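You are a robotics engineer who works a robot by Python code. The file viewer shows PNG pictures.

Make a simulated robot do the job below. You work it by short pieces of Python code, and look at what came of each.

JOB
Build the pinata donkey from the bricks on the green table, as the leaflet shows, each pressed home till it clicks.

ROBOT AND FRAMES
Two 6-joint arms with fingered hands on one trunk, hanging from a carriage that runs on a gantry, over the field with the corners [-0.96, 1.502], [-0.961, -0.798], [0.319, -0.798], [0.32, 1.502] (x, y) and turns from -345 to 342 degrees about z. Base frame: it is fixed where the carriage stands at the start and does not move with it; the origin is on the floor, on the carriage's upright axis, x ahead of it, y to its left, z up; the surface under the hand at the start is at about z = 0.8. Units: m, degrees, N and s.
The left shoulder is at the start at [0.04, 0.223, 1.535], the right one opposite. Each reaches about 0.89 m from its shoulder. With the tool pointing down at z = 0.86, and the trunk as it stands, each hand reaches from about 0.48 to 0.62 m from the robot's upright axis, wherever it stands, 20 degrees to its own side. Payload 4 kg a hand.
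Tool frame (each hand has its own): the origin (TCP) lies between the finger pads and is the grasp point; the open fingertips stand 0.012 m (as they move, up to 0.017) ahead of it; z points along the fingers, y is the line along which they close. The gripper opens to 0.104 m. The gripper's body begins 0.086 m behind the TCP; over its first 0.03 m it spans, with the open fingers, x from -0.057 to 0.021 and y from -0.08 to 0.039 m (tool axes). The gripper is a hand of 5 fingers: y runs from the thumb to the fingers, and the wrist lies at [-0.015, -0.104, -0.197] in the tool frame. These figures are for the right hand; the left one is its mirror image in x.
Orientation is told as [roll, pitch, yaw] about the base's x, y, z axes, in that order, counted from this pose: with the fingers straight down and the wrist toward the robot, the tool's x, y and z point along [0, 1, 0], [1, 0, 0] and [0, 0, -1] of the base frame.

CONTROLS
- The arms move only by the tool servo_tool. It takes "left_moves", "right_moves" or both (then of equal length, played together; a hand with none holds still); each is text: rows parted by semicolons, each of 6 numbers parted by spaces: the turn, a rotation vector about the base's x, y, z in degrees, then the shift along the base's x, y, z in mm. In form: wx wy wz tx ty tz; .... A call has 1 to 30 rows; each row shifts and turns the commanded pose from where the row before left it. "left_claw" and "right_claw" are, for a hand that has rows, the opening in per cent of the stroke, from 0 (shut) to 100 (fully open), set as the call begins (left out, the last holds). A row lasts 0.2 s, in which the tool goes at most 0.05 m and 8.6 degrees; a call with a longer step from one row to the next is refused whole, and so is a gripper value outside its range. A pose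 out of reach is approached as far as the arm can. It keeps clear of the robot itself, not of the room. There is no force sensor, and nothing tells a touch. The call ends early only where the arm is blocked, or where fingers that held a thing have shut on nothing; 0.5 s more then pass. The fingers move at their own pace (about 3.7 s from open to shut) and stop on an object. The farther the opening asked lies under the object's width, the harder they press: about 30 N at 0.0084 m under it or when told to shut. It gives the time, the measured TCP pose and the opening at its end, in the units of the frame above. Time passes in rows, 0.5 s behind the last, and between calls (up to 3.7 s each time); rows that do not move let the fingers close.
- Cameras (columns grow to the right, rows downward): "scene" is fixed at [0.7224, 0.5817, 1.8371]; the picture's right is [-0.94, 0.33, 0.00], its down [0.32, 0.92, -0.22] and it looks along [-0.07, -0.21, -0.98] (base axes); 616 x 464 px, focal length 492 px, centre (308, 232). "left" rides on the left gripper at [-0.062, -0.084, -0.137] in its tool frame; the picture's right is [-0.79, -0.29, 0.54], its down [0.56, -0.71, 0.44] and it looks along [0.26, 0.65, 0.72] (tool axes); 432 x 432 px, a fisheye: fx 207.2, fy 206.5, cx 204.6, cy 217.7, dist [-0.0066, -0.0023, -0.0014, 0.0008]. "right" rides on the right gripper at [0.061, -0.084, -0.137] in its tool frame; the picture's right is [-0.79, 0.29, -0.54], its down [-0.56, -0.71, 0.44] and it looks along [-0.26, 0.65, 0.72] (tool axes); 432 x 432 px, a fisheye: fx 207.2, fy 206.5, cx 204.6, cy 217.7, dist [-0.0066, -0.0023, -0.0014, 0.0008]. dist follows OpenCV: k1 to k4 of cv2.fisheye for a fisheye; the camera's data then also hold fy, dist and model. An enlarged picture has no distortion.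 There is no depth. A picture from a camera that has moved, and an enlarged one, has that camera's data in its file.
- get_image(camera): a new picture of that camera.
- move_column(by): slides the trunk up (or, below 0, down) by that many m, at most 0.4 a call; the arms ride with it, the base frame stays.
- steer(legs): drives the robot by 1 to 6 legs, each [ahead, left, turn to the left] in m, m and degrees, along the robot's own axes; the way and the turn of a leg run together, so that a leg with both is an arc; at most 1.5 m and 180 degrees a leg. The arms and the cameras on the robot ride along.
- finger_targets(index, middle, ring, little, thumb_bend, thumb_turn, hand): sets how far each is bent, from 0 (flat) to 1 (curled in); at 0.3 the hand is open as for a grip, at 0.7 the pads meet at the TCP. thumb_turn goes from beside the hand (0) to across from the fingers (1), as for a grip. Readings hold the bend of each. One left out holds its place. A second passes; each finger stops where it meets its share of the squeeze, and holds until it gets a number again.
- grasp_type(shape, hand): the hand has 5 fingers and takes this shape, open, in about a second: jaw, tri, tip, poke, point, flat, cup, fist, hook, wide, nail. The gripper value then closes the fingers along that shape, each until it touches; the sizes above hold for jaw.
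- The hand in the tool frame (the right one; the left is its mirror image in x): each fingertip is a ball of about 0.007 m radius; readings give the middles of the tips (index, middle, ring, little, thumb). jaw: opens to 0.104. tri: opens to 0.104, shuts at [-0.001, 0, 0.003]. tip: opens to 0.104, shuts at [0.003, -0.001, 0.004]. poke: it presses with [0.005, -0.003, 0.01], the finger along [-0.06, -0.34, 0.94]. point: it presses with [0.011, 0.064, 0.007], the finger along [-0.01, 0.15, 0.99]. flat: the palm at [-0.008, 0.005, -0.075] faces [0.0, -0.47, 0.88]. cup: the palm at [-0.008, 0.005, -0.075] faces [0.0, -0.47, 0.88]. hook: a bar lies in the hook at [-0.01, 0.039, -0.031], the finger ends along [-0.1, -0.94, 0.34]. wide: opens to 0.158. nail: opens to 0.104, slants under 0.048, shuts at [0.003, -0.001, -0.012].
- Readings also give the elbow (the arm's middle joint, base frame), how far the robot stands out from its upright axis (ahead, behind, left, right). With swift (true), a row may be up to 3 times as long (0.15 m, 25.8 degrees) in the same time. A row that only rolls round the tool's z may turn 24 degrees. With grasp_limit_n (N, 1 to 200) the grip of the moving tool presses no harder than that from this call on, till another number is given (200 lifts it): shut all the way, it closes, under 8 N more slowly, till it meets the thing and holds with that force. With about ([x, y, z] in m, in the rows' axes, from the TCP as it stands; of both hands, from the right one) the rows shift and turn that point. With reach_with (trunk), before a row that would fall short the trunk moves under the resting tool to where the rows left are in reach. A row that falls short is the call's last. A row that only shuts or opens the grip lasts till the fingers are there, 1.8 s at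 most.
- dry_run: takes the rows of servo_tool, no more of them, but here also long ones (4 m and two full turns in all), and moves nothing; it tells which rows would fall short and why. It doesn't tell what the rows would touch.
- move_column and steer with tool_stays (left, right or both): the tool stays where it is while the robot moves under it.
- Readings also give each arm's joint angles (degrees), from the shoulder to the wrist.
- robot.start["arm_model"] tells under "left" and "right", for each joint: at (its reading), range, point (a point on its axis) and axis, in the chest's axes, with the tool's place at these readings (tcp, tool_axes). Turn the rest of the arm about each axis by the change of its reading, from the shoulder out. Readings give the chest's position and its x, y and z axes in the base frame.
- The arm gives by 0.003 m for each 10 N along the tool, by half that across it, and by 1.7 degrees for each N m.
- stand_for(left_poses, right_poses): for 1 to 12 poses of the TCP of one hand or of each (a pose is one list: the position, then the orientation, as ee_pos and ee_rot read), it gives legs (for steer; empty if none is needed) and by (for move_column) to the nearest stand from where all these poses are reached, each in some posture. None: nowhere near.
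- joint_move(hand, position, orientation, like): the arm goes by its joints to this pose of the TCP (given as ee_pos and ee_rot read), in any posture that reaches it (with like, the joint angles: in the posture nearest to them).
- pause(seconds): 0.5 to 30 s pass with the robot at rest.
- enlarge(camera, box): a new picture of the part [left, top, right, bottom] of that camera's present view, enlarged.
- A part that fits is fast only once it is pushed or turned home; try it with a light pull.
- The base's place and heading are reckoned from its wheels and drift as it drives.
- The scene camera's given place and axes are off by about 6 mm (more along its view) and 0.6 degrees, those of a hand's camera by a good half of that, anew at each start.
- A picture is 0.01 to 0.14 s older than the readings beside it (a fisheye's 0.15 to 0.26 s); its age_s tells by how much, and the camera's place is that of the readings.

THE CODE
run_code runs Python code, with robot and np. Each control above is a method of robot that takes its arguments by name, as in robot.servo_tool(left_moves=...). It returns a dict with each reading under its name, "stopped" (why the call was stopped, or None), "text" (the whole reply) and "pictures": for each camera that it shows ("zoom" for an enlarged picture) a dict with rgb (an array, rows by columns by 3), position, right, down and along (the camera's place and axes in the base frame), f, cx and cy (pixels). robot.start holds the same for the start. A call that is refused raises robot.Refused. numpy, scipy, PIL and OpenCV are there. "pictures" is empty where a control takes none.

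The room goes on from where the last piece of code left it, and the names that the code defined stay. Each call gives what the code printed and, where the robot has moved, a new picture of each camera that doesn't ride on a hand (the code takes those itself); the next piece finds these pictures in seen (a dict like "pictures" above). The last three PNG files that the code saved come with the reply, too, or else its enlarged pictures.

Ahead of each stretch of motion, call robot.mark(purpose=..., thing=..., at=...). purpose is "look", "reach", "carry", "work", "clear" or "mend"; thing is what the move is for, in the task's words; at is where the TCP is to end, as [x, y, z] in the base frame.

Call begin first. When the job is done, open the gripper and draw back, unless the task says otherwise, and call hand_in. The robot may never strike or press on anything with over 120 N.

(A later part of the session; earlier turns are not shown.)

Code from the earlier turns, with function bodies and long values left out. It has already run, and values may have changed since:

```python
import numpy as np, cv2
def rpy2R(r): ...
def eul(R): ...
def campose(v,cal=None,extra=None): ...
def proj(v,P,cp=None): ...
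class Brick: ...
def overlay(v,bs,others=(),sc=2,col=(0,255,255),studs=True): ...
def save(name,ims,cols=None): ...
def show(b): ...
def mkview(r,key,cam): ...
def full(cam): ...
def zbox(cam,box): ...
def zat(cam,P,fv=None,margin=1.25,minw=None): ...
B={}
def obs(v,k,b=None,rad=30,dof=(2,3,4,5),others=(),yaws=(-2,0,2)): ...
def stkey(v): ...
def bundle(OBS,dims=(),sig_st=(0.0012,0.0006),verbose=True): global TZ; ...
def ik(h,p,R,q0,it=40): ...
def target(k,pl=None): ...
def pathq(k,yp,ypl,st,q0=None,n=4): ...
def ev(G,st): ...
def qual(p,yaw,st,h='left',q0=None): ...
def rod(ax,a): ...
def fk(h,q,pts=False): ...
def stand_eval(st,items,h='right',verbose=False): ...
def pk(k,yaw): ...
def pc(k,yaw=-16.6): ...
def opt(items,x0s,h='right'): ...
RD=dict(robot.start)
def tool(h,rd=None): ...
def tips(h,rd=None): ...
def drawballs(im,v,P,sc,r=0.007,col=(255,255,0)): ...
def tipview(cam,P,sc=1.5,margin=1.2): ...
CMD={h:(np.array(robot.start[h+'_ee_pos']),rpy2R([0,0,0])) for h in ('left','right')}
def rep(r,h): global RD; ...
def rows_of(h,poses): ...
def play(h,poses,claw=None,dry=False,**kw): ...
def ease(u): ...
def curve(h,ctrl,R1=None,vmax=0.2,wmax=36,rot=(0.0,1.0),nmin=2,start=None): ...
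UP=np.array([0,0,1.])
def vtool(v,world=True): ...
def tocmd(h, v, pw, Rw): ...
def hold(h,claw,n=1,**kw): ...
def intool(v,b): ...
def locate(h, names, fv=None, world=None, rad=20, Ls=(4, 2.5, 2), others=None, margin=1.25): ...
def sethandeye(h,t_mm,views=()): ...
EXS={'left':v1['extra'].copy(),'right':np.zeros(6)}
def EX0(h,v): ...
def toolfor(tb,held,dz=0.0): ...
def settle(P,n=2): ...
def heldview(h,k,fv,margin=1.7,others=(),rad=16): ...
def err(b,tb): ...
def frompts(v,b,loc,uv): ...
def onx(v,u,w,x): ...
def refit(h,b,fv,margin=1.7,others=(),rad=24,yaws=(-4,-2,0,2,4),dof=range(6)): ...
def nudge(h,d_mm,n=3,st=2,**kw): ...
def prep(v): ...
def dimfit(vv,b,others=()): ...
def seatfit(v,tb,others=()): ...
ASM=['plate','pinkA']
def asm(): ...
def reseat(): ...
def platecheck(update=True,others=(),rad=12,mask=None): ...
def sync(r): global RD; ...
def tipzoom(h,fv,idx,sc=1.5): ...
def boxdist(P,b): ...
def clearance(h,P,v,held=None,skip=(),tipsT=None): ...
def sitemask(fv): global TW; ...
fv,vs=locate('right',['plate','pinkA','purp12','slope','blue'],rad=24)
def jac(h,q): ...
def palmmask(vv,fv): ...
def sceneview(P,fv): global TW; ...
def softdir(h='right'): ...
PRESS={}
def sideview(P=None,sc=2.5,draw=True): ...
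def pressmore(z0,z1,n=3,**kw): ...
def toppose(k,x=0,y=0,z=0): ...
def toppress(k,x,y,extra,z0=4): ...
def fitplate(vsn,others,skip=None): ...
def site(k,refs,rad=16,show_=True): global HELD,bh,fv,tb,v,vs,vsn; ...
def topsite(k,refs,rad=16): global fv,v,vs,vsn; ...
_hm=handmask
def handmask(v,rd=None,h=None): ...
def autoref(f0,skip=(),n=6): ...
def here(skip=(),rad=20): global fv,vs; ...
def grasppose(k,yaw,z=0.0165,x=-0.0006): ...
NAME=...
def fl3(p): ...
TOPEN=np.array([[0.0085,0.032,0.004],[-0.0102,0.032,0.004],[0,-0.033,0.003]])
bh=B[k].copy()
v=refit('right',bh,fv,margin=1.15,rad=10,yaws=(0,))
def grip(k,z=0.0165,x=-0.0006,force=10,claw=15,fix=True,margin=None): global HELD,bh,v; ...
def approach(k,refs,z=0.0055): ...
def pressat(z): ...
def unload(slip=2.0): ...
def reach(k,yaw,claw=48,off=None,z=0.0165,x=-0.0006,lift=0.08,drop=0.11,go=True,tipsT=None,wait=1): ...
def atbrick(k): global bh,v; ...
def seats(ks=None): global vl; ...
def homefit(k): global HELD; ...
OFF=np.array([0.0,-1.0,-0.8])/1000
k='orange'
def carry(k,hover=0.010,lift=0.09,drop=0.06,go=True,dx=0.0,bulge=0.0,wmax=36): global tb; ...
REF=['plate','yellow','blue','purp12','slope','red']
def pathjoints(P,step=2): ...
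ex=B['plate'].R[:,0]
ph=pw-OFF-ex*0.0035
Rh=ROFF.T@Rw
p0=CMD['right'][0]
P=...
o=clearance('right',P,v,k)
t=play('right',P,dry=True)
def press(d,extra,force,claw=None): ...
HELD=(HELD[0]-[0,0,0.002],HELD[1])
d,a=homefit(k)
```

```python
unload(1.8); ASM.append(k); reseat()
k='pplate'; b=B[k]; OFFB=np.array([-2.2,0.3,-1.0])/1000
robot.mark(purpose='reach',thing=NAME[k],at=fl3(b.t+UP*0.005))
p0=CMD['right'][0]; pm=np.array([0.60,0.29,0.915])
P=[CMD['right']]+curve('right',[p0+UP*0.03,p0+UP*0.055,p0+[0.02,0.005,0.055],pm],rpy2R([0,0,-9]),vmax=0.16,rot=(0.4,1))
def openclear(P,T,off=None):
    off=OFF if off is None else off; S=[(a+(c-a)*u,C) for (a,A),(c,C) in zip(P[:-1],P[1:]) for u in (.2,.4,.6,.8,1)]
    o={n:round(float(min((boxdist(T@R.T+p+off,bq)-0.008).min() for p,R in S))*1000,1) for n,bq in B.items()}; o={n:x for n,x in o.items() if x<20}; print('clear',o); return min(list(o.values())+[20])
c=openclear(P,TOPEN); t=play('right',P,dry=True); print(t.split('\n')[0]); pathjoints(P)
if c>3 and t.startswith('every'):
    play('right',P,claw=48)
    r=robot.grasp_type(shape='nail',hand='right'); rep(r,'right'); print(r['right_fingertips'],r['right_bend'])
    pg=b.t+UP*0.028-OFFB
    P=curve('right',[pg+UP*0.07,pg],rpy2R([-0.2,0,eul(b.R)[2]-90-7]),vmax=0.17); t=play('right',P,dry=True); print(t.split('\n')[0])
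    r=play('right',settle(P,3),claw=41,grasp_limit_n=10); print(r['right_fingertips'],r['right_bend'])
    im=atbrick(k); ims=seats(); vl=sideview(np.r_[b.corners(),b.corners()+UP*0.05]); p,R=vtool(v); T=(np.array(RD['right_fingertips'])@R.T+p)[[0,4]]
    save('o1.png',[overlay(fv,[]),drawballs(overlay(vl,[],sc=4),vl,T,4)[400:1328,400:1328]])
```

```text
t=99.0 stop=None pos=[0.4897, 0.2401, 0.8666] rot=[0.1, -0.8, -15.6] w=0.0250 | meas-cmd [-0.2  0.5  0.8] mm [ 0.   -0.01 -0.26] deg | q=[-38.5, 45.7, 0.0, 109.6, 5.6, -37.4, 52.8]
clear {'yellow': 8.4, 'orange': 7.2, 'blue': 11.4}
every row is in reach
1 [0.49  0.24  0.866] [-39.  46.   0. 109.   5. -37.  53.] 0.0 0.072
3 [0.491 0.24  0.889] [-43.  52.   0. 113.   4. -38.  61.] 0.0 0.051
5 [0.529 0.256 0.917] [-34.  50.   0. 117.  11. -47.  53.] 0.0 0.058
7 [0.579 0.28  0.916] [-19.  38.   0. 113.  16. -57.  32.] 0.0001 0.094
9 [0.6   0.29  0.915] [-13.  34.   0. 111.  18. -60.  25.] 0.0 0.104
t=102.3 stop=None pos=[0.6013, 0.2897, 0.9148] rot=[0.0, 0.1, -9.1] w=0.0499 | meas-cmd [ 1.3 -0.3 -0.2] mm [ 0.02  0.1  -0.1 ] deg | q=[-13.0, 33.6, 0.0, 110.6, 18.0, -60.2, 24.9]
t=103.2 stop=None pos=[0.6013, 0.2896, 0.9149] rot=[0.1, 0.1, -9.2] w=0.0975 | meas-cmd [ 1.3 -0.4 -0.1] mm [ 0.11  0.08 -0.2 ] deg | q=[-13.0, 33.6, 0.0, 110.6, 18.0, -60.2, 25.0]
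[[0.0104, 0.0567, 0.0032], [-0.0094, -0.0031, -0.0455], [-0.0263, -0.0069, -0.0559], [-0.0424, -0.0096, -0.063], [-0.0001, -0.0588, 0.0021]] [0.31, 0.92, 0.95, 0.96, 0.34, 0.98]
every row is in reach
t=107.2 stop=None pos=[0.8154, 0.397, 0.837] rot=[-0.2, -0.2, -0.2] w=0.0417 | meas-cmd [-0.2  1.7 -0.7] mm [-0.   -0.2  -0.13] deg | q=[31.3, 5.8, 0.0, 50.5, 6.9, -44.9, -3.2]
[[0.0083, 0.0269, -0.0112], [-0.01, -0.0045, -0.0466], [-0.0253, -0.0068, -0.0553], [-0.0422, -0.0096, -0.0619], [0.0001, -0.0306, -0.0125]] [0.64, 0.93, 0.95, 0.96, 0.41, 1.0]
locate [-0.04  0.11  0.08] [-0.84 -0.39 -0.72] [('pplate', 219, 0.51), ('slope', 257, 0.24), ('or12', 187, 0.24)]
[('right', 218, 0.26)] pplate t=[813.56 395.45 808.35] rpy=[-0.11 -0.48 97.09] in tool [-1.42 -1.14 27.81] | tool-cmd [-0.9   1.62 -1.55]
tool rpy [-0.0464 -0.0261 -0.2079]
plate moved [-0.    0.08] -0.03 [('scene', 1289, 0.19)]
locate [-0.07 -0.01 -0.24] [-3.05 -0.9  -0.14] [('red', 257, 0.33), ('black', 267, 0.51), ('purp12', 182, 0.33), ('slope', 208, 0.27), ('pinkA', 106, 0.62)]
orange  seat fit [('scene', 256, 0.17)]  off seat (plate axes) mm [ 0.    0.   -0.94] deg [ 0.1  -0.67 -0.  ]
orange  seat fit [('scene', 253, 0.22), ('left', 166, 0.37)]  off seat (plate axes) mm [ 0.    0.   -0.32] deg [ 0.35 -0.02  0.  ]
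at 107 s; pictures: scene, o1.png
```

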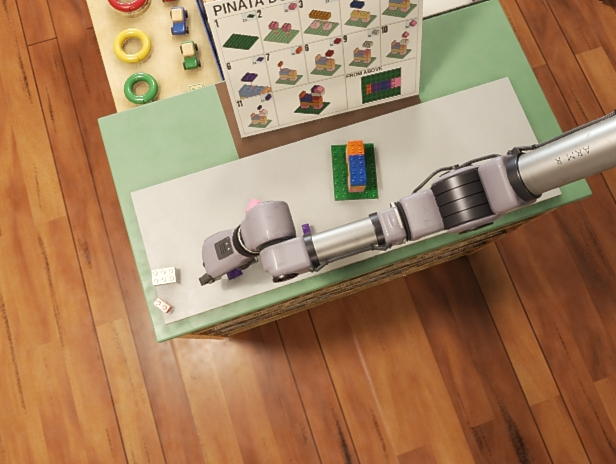

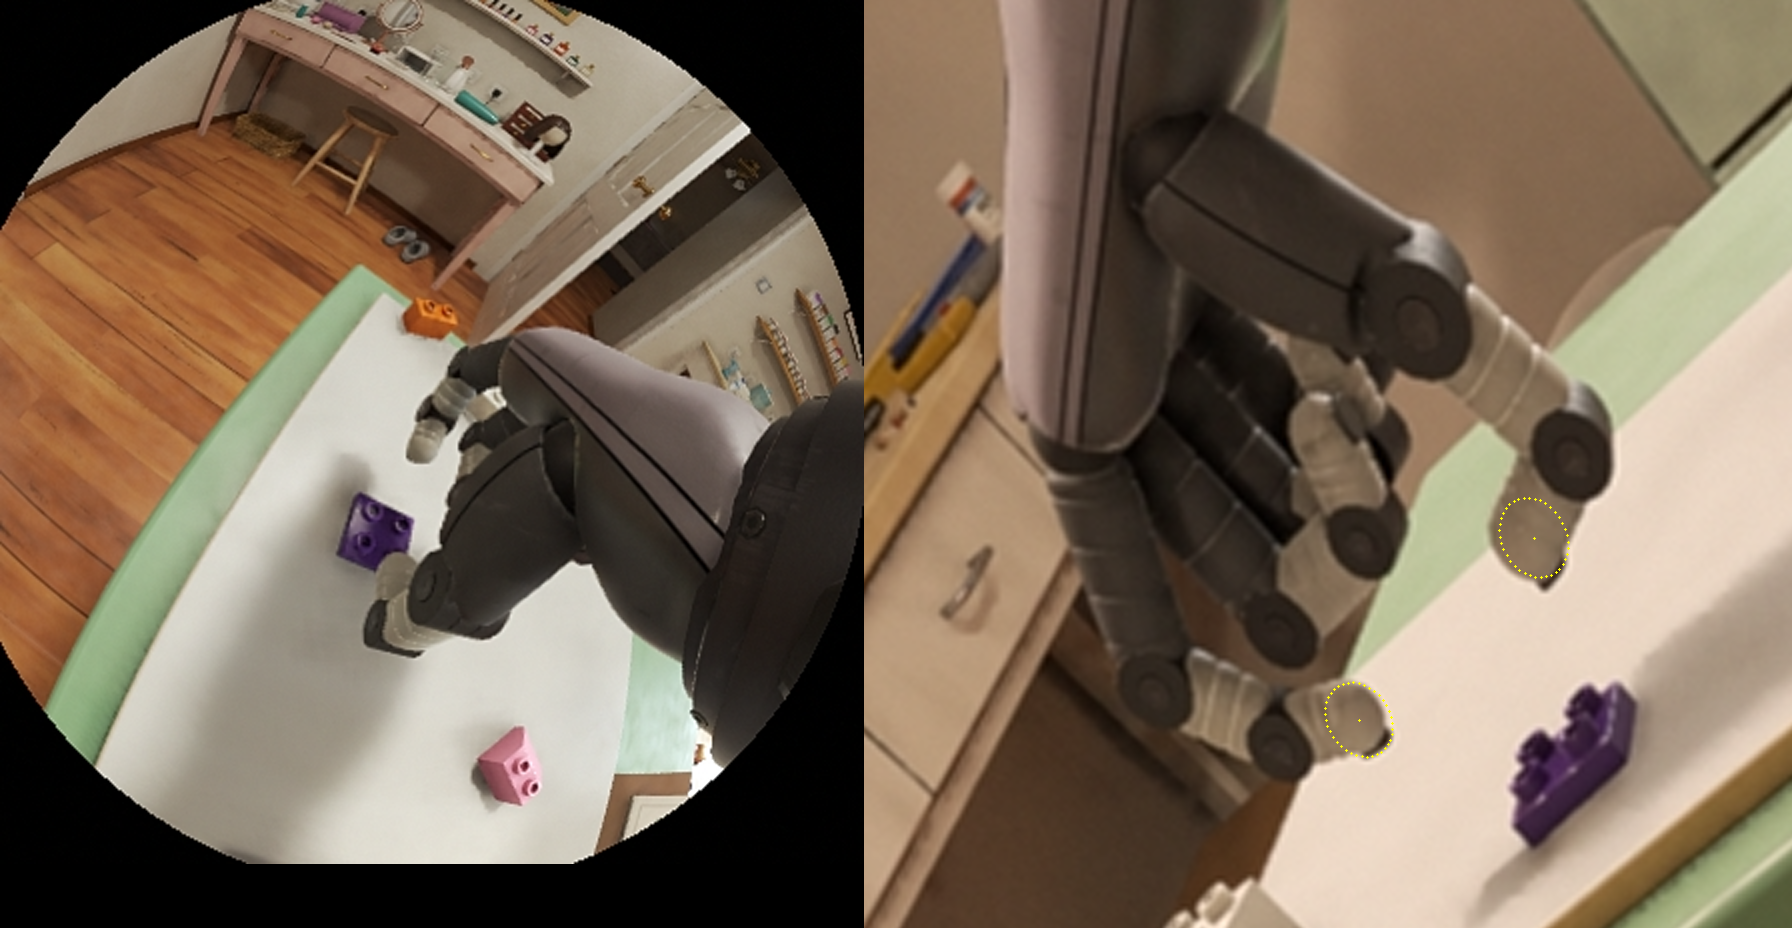

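```python
Rw=rpy2R([0,0,eul(b.R)[2]-90-9.2]); pw=b.t-Rw@np.array([0.0037,-0.0016,-0.0046]); pg,Rg=tocmd('right',v,pw,Rw)
r=play('right',settle(curve('right',[pg+UP*0.015,pg],Rg,vmax=0.05),2)); print(r['right_fingertips'])
def nailmask(v):
    # finger outlines for the two-finger pinch
    p,R=vtool(fv); T=np.array(RD['right_fingertips']); H,W=v['rgb'].shape[:2]; Rc,C=campose(v); yy,xx=np.mgrid[0:H:2,0:W:2]
    D=np.stack([(xx-v['cx'])/v['f'],(yy-v['cy'])/v['f'],np.ones_like(xx,float)],-1)@Rc.T@R; D/=np.linalg.norm(D,axis=2)[...,None]; C=(C-p)@R; m=np.zeros(xx.shape,bool)
    ch=[[(T[4],.008),(T[4]+[0,-.016,-.009],.009),(T[4]+[0,-.013,-.04],.011),(np.array([0,-.03,-.085]),.02)],[(T[0],.0072),(T[0]+[0.002,.017,-.007],.008),(T[0]+[.004,.028,-.027],.0095),(np.array([.011,.027,-.068]),.012)]]
    for c in ch:
        for (a,ra),(b_,rb) in zip(c[:-1],c[1:]):
            for u in np.linspace(0,1,6):
                q=a+(b_-a)*u-C; L=np.linalg.norm(q); m|=D@q/L>np.sqrt(1-((ra+(rb-ra)*u)/L)**2)
    v['mask']=cv2.resize(m.astype(np.uint8),(W,H),interpolation=cv2.INTER_NEAREST)>0
_hm0=_hm
def _hm(v,rd=None,h=None):
    global fv
    if RD['right_shape']=='nail' and (h=='right' or v['cam']=='right'):
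        keep=fv
        if v['cam']=='right': fv=v
        else: fv=full('right'); fv['extra']=EXS['right']
        nailmask(v); fv=keep; return v
    return _hm0(v,rd,h)
def sideat(P,sc=6,half=350):
    vl=sideview(np.array([P-0.01,P+0.01])); p,R=vtool(v); T=(np.array(RD['right_fingertips'])@R.T+p)[[0,4]]; c=(proj(vl,P)[0]*sc).astype(int)
    im=overlay(vl,[],sc=sc); u=proj(vl,np.array([P,P+UP*0.02])); e=u[1]-u[0]; r_=proj(vl,np.array([P,P+np.cross(P-campose(vl)[1],UP)/np.linalg.norm(np.cross(P-campose(vl)[1],UP))*0.02])); f=r_[1]-r_[0]
    A=np.c_[f,-e]*sc/200; M=np.c_[A,c-A@[half,half]]
    return cv2.warpAffine(im,M,(2*half,2*half),flags=cv2.INTER_LINEAR|cv2.WARP_INVERSE_MAP)   # 10 px per mm, upright
im=atbrick(k); save('o1.png',[im,sideat(b.t+UP*0.01,half=430)])
```

```text
t=108.9 stop=None pos=[0.8142, 0.3906, 0.806] rot=[0.1, 0.1, -1.9] w=0.0417 | meas-cmd [-1.6  0.4  0.3] mm [0.26 0.06 0.24] deg | q=[34.3, 5.7, 0.0, 39.3, 6.2, -36.8, -2.1]
[[0.0083, 0.0269, -0.0112], [-0.01, -0.0045, -0.0466], [-0.0253, -0.0068, -0.0553], [-0.0422, -0.0096, -0.0619], [0.0001, -0.0306, -0.0125]]
locate [0.02 0.1  0.09] [-2.03 -0.19 -0.11] [('pplate', 246, 0.81), ('slope', 248, 0.21), ('or12', 184, 0.29)]
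[('right', 245, 0.34)] pplate t=[813.69 395.36 808.15] rpy=[ 0.23 -0.31 96.85] in tool [ 3.46 -1.08 -2.29] | tool-cmd [-1.11  1.67  0.19]
tool rpy [ 0.1616  0.0439 -2.0316]
at 109 s; pictures: scene, o1.png
```

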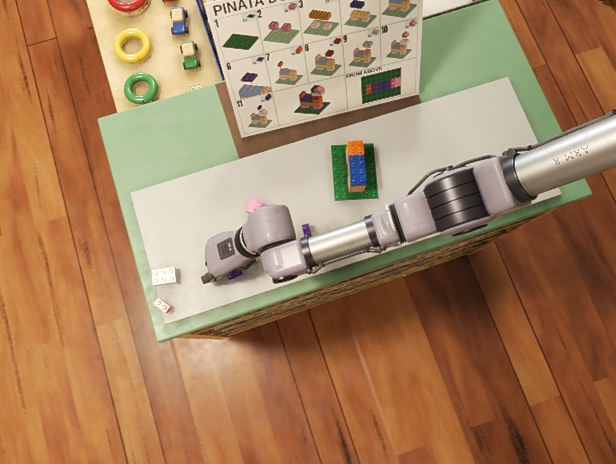

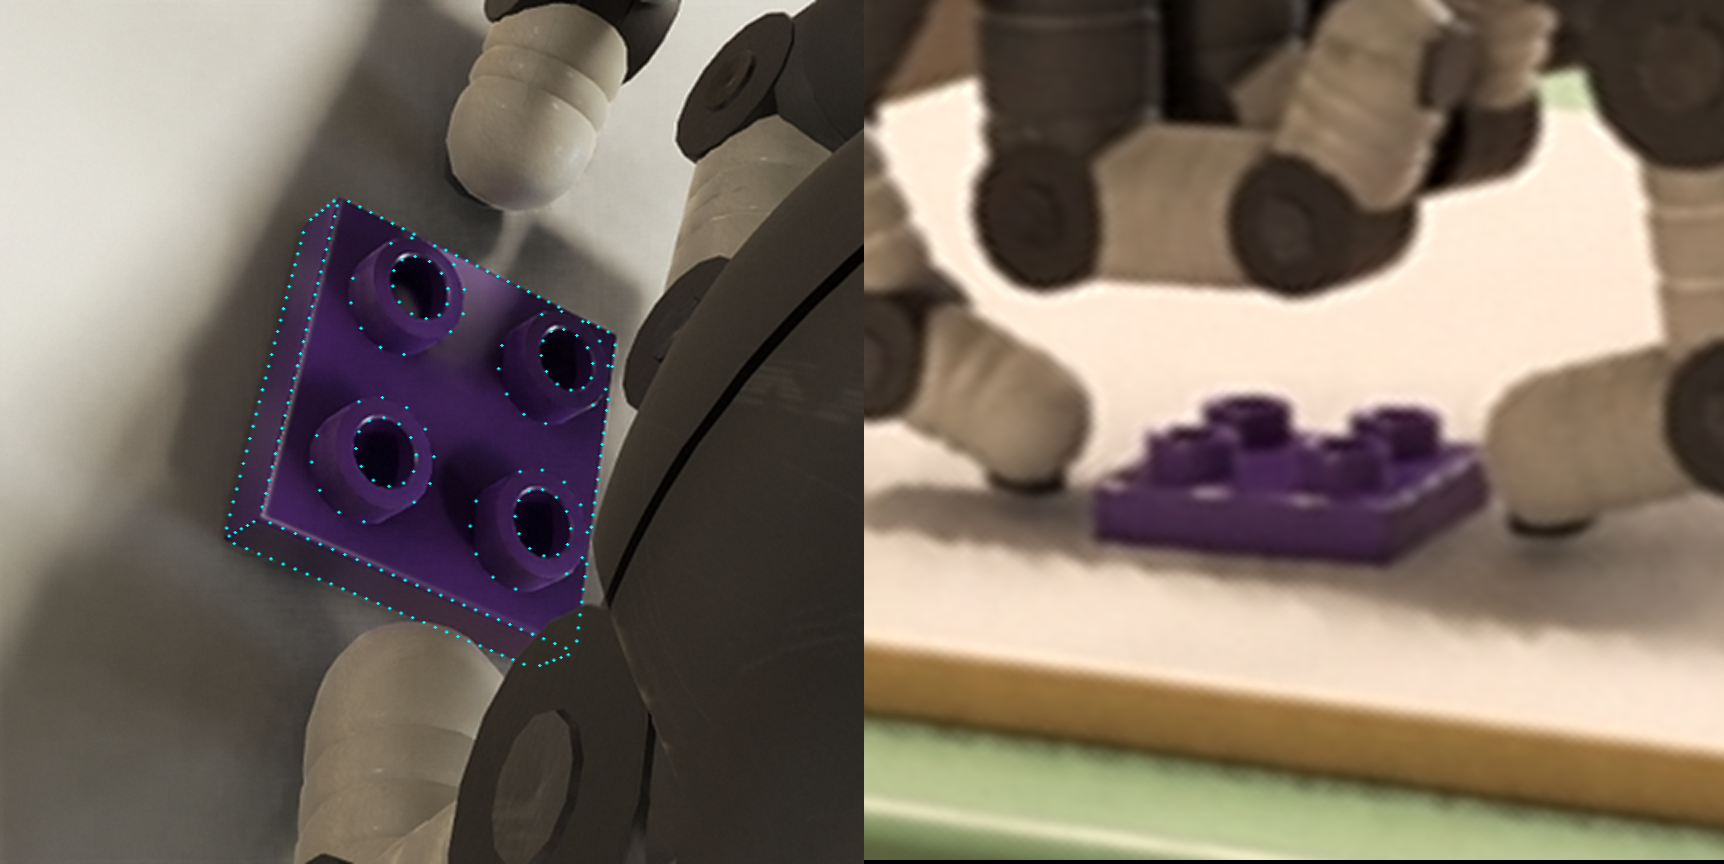

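```python
c=CMD['right']; r=play('right',[(c[0]+[0.0002,0,-0.002],c[1]),(c[0]+[0,0,-0.003],c[1])])
r=hold('right',0,n=3,grasp_limit_n=5); print(r['right_fingertips'])
r=hold('right',None,n=2)
here(skip=[k]) if False else None
f0=full('right'); f0['extra']=EXS['right']; fv,vs=locate('right',['slope','or12'],f0); EXS['right']=fv['extra']
v=refit('right',bh,fv,rad=20); HELD=intool(v,bh); p,R=vtool(v); print('tips in brick',((np.array(RD['right_fingertips'])@R.T+p)[[0,4]]-bh.t)@bh.R*1000)
save('o1.png',[overlay(v,[bh]),sideat(b.t+UP*0.01,half=430)])
```

```text
t=109.6 stop=None pos=[0.8167, 0.391, 0.8039] rot=[0.1, 0.0, -1.9] w=0.0415 | meas-cmd [0.9 0.8 1.2] mm [ 0.25 -0.04  0.24] deg | q=[34.9, 5.6, 0.0, 37.9, 6.4, -35.9, -2.3]
t=111.5 stop=None pos=[0.8171, 0.3908, 0.8035] rot=[0.1, 0.1, -1.9] w=0.0283 | meas-cmd [1.3 0.6 0.8] mm [0.26 0.06 0.24] deg | q=[35.1, 5.6, 0.0, 37.4, 6.4, -35.7, -2.3]
[[0.0084, 0.0186, -0.0116], [-0.0097, -0.0025, -0.056], [-0.0271, -0.0073, -0.0634], [-0.0423, -0.0087, -0.0682], [0.0008, -0.0217, -0.0135]]
t=112.0 stop=None pos=[0.817, 0.3909, 0.8035] rot=[0.1, 0.1, -1.9] w=0.0283 | meas-cmd [1.2 0.7 0.8] mm [0.26 0.06 0.24] deg | q=[35.1, 5.6, 0.0, 37.4, 6.4, -35.7, -2.3]
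locate [-0.08  0.04 -0.07] [ 0.17 -0.12 -1.28] [('slope', 248, 0.15), ('or12', 185, 0.32)]
[('right', 190, 0.3)] pplate t=[815.08 395.51 808.04] rpy=[-0.25 -0.22 97.46] in tool [ 3.91 -0.88 -5.19] | tool-cmd [0.05 1.37 0.2 ]
tips in brick [[  1.1949 -19.985    6.3073]
 [  0.4373  21.0082   8.4151]]
at 112 s; pictures: scene, o1.png
```

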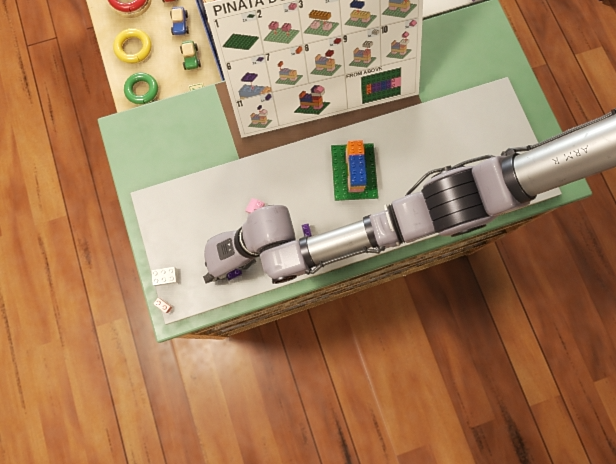

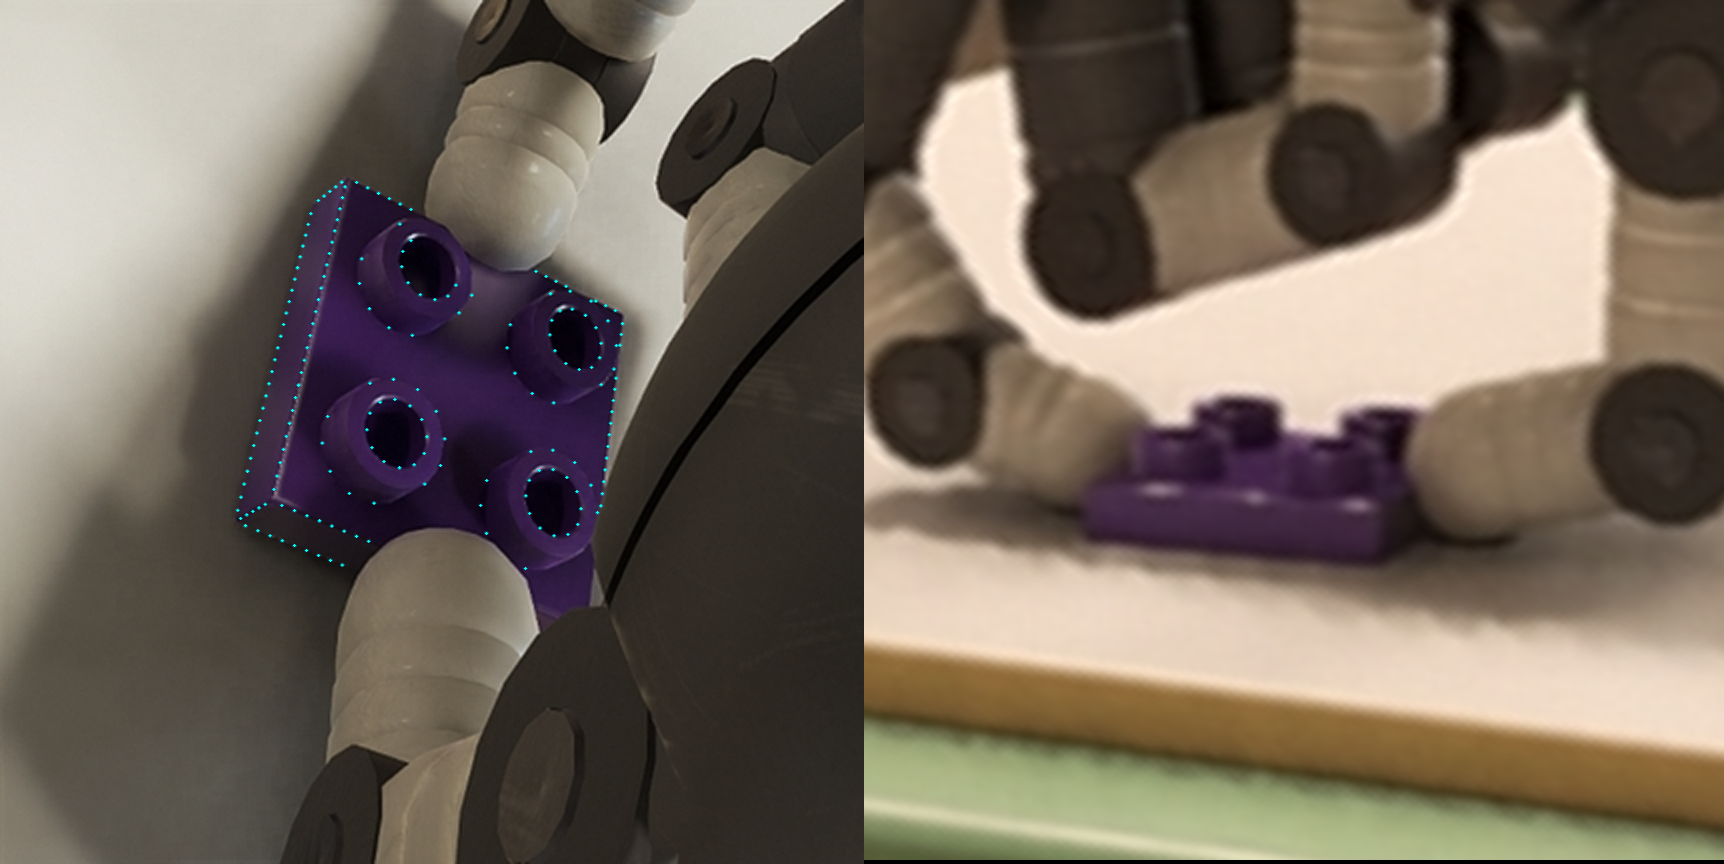

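```python
B[k]=bh.copy(); tb=target(k); c=CMD['right']
robot.mark(purpose='carry',thing=NAME[k],at=fl3(toolfor(tb,HELD)[0]))
r=play('right',[(c[0]+UP*z,c[1]) for z in (0.005,0.013,0.02)]); print(r['right_fingertips'])
f0=full('right'); f0['extra']=EXS['right']; fv=f0
v,bh=heldview('right',k,fv); p,R=vtool(v); print('tips in brick',((np.array(RD['right_fingertips'])@R.T+p)[[0,4]]-bh.t)@bh.R*1000)
save('o1.png',[overlay(v,[bh]),sideat(b.t+UP*0.02,half=430)])
```

```text
t=113.0 stop=None pos=[0.8139, 0.3905, 0.8229] rot=[0.0, 0.1, -2.1] w=0.0275 | meas-cmd [-1.9  0.3  0.2] mm [0.16 0.07 0.04] deg | q=[32.4, 5.9, 0.0, 45.5, 6.0, -41.1, -1.4]
[[0.0084, 0.0186, -0.0116], [-0.0099, -0.0021, -0.0569], [-0.0264, -0.0055, -0.0639], [-0.0428, -0.0073, -0.0687], [0.0008, -0.0217, -0.0135]]
[('right', 201, 0.26)] pplate t=[813.94 394.36 822.33] rpy=[ 0.52  1.23 97.44] in tool [ 3.51 -1.04 -1.97] moved [-0.4  -0.17  3.22] [ 0.54 -1.58  0.01]
tips in brick [[  1.3319 -20.0965   9.8404]
 [  0.5247  20.922   11.3558]]
at 113 s; pictures: scene, o1.png
```

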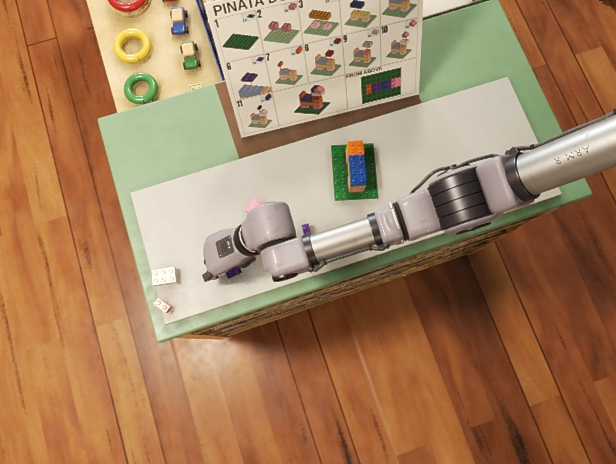

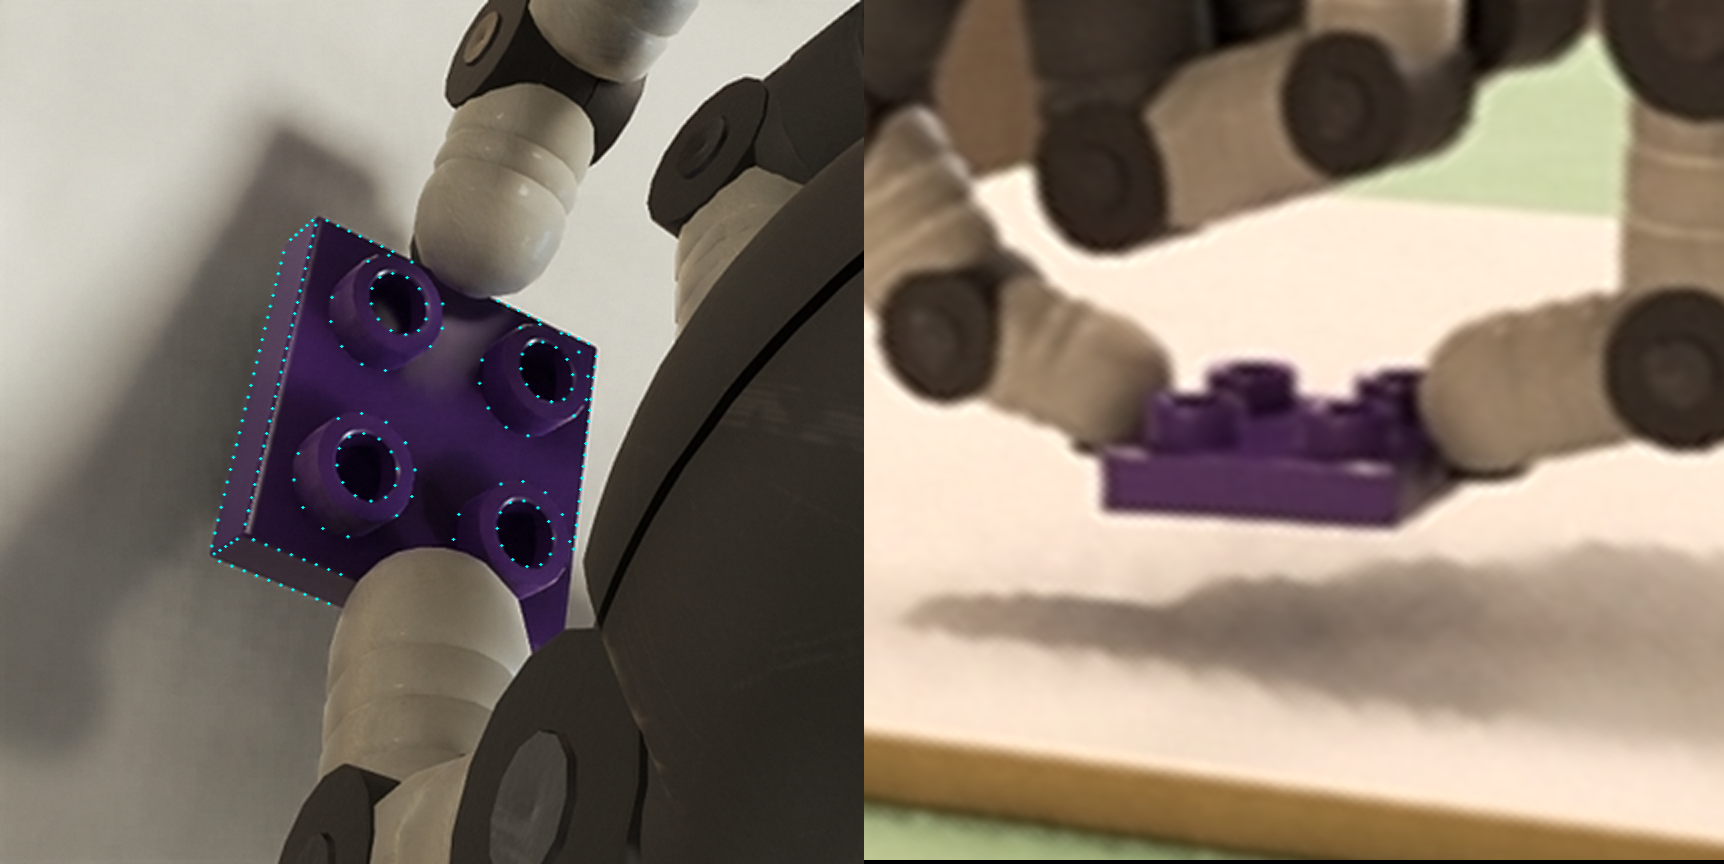

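```python
HELD=intool(v,bh); vprev=v
r=robot.pause(seconds=0.7); rep(r,'right'); print(r['right_fingertips'])
f0=full('right'); f0['extra']=EXS['right']; fv=f0
v,bh=heldview('right',k,fv); p,R=vtool(v); print('tips in brick',((np.array(RD['right_fingertips'])@R.T+p)[[0,4]]-bh.t)@bh.R*1000)
save('o1.png',[overlay(v,[bh]),sideat(b.t+UP*0.02,half=430)])
```

```text
t=113.7 stop=None pos=[0.814, 0.3905, 0.8228] rot=[0.1, 0.0, -1.9] w=0.0253 | meas-cmd [-1.8  0.3  0.1] mm [ 0.25 -0.04  0.24] deg | q=[32.4, 5.9, 0.0, 45.5, 6.1, -41.1, -1.5]
[[0.0081, 0.0183, -0.0122], [-0.0099, -0.0021, -0.0569], [-0.0264, -0.0055, -0.0639], [-0.0428, -0.0073, -0.0687], [0.0009, -0.0231, -0.0132]]
[('right', 212, 0.3)] pplate t=[813.23 394.34 821.27] rpy=[-0.93  2.26 96.85] in tool [ 3.49 -1.86 -1.03] moved [-0.02 -0.82  0.94] [-1.61 -0.81  0.57]
tips in brick [[  0.9489 -20.8164  10.8739]
 [  0.2723  21.1785  12.5384]]
at 114 s; pictures: scene, o1.png
```

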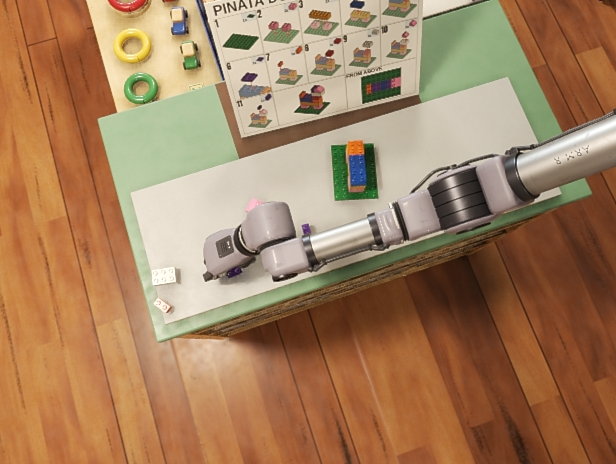

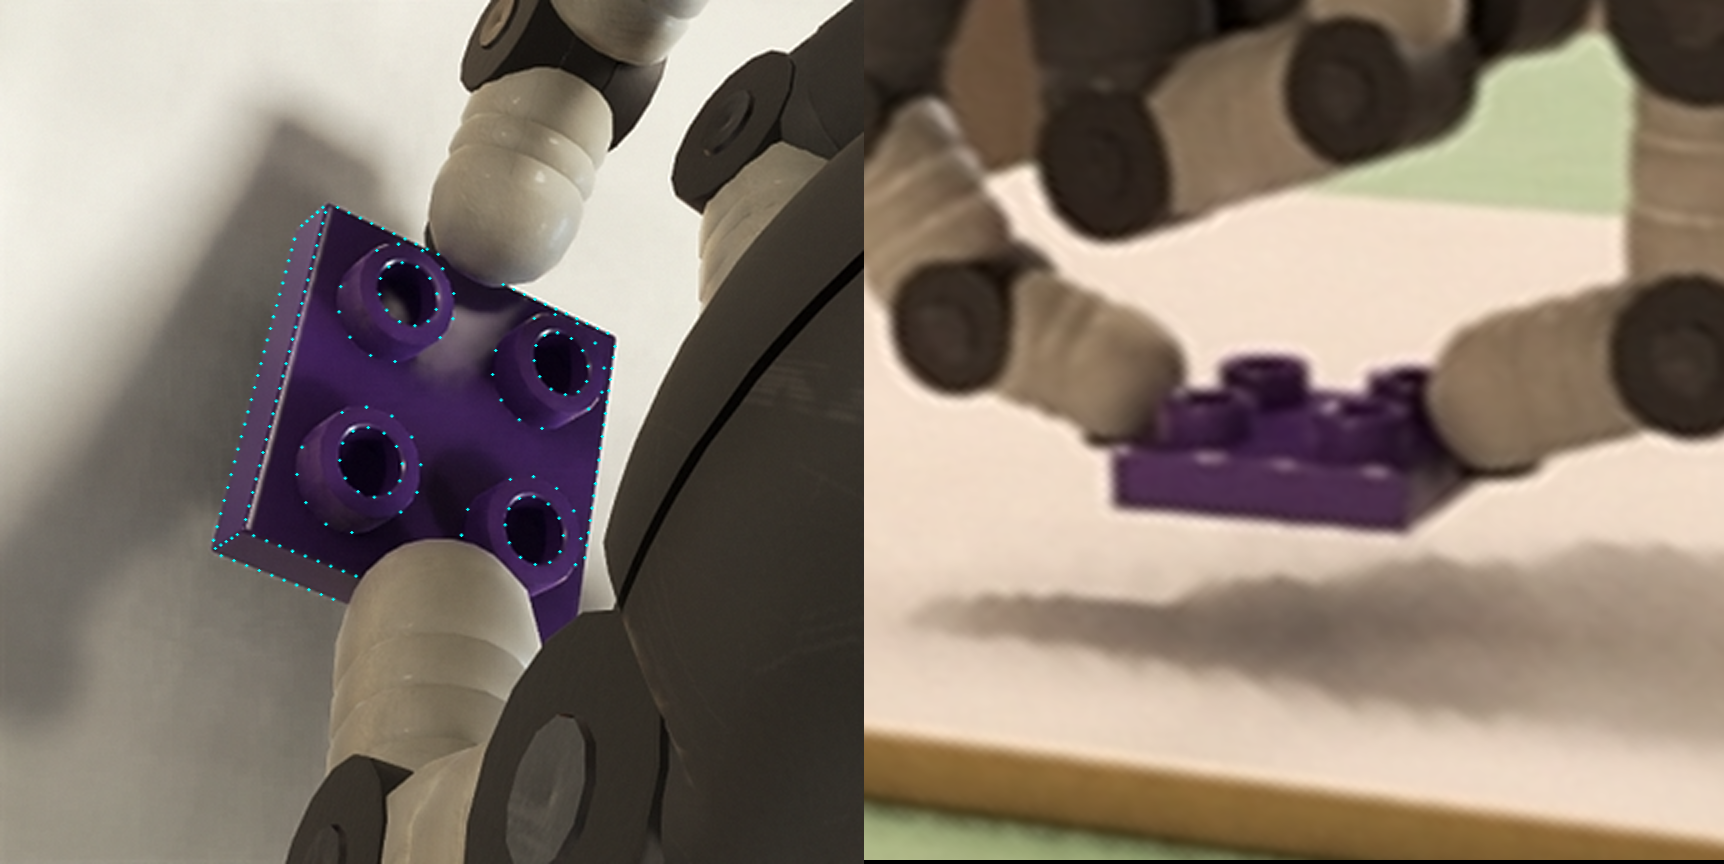

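```python
HELD=intool(v,bh)
r=robot.pause(seconds=0.7); rep(r,'right'); print(r['right_fingertips'])
f0=full('right'); f0['extra']=EXS['right']; fv=f0
v,bh=heldview('right',k,fv); p,R=vtool(v); print('tips in brick',((np.array(RD['right_fingertips'])@R.T+p)[[0,4]]-bh.t)@bh.R*1000)
save('o1.png',[overlay(v,[bh]),sideat(b.t+UP*0.02,half=430)])
```

```text
t=114.4 stop=None pos=[0.814, 0.3905, 0.8228] rot=[0.0, 0.0, -1.9] w=0.0252 | meas-cmd [-1.8  0.3  0.1] mm [ 0.15 -0.03  0.24] deg | q=[32.4, 5.9, 0.0, 45.5, 6.0, -41.1, -1.5]
[[0.0081, 0.0183, -0.0122], [-0.0099, -0.0021, -0.0569], [-0.0264, -0.0055, -0.0639], [-0.0428, -0.0073, -0.0687], [0.0, -0.0216, -0.0131]]
[('right', 210, 0.27)] pplate t=[813.31 394.   821.33] rpy=[-0.03  2.88 97.94] in tool [ 3.16 -1.78 -1.09] moved [-0.33  0.08 -0.05] [ 0.79 -0.75 -1.05]
tips in brick [[  0.7724 -20.6423  11.1529]
 [ -0.2544  20.0591  12.0323]]
at 114 s; pictures: scene, o1.png
```

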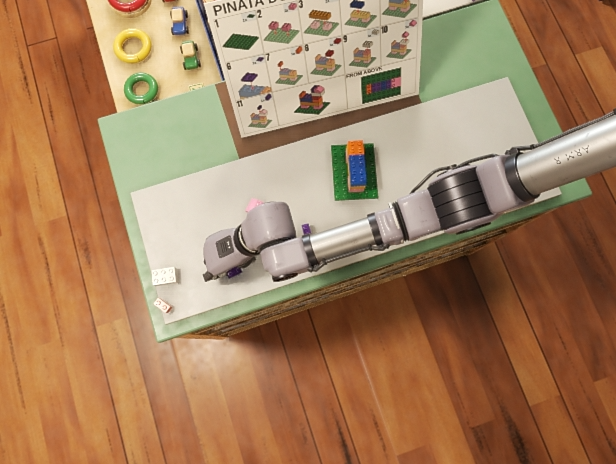

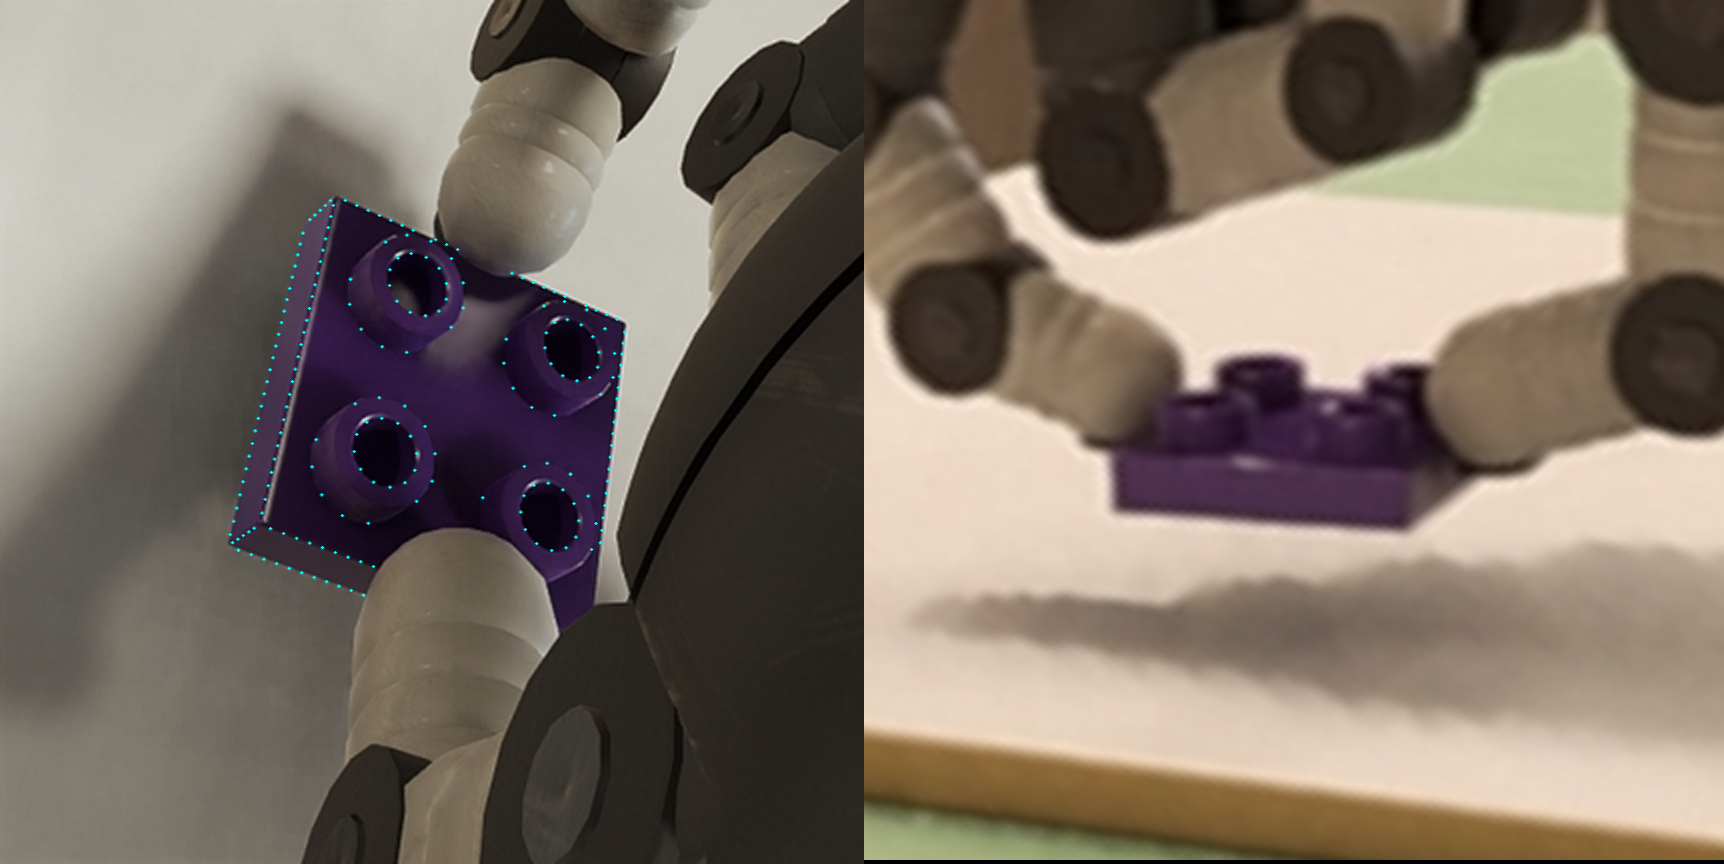

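```python
HELD=intool(v,bh); B[k]=bh.copy()
REF=['plate','yellow','blue','purp12','slope','red']
if carry(k,hover=0.010,lift=0.04,drop=0.04):
    d,a=site(k,REF); p,R=vtool(v); print('tips in brick',((np.array(RD['right_fingertips'])@R.T+p)[[0,4]]-bh.t)@bh.R*1000)
    save('o2.png',sideat(tb.t+UP*0.01,half=400))
```

```text
clearance mm {'orange': 18.3, 'blue': 4.2}
every row is in reach [  2.6019   0.5366 -25.6316] 16
t=118.1 stop=None pos=[0.5024, 0.2826, 0.8816] rot=[2.5, 0.3, -25.4] w=0.0252 | meas-cmd [ 1.1 -0.1 -0.6] mm [-0.19 -0.17  0.23] deg | q=[-32.4, 35.4, 0.0, 115.8, 2.2, -52.6, 54.1]
locate [-0.03 -0.02  0.08] [-0.24 -1.97  0.03] [('plate', 879, 0.43), ('yellow', 160, 0.16), ('blue', 227, 0.41), ('purp12', 165, 0.35), ('slope', 206, 0.27), ('red', 256, 0.53)]
plate moved [-0.02 -0.06] 0.03 [('scene', 1376, 0.25)]
[('right', 212, 0.25)] pplate t=[502.18 285.17 882.13] rpy=[ 0.3   0.74 74.46] in tool [ 3.14 -1.67 -0.96] moved [-0.02  0.11  0.12] [ 0.27 -0.54  0.26]
  off seat (plate axes) mm [ 0.23 -1.09  9.42] deg [ 0.3   0.74 -0.02]
  both [('right', 208, 0.39), ('scene', 133, 0.25)]  off seat (plate axes) mm [ 0.37 -0.9   9.74] deg [ 0.74  0.86 -0.08]
  tool-cmd [ 1.02 -1.07 -1.23] in tool [ 3.26 -1.89 -1.27] chest tilt [0.0, 0.0] tips [[0.0081, 0.0183, -0.0122], [-0.0099, -0.0021, -0.0569], [0.0, -0.0216, -0.0131]]
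tips in brick [[  0.6596 -20.5688  11.2642]
 [ -0.5877  20.1349  11.5502]]
at 118 s; pictures: scene, o1.png, o2.png
```

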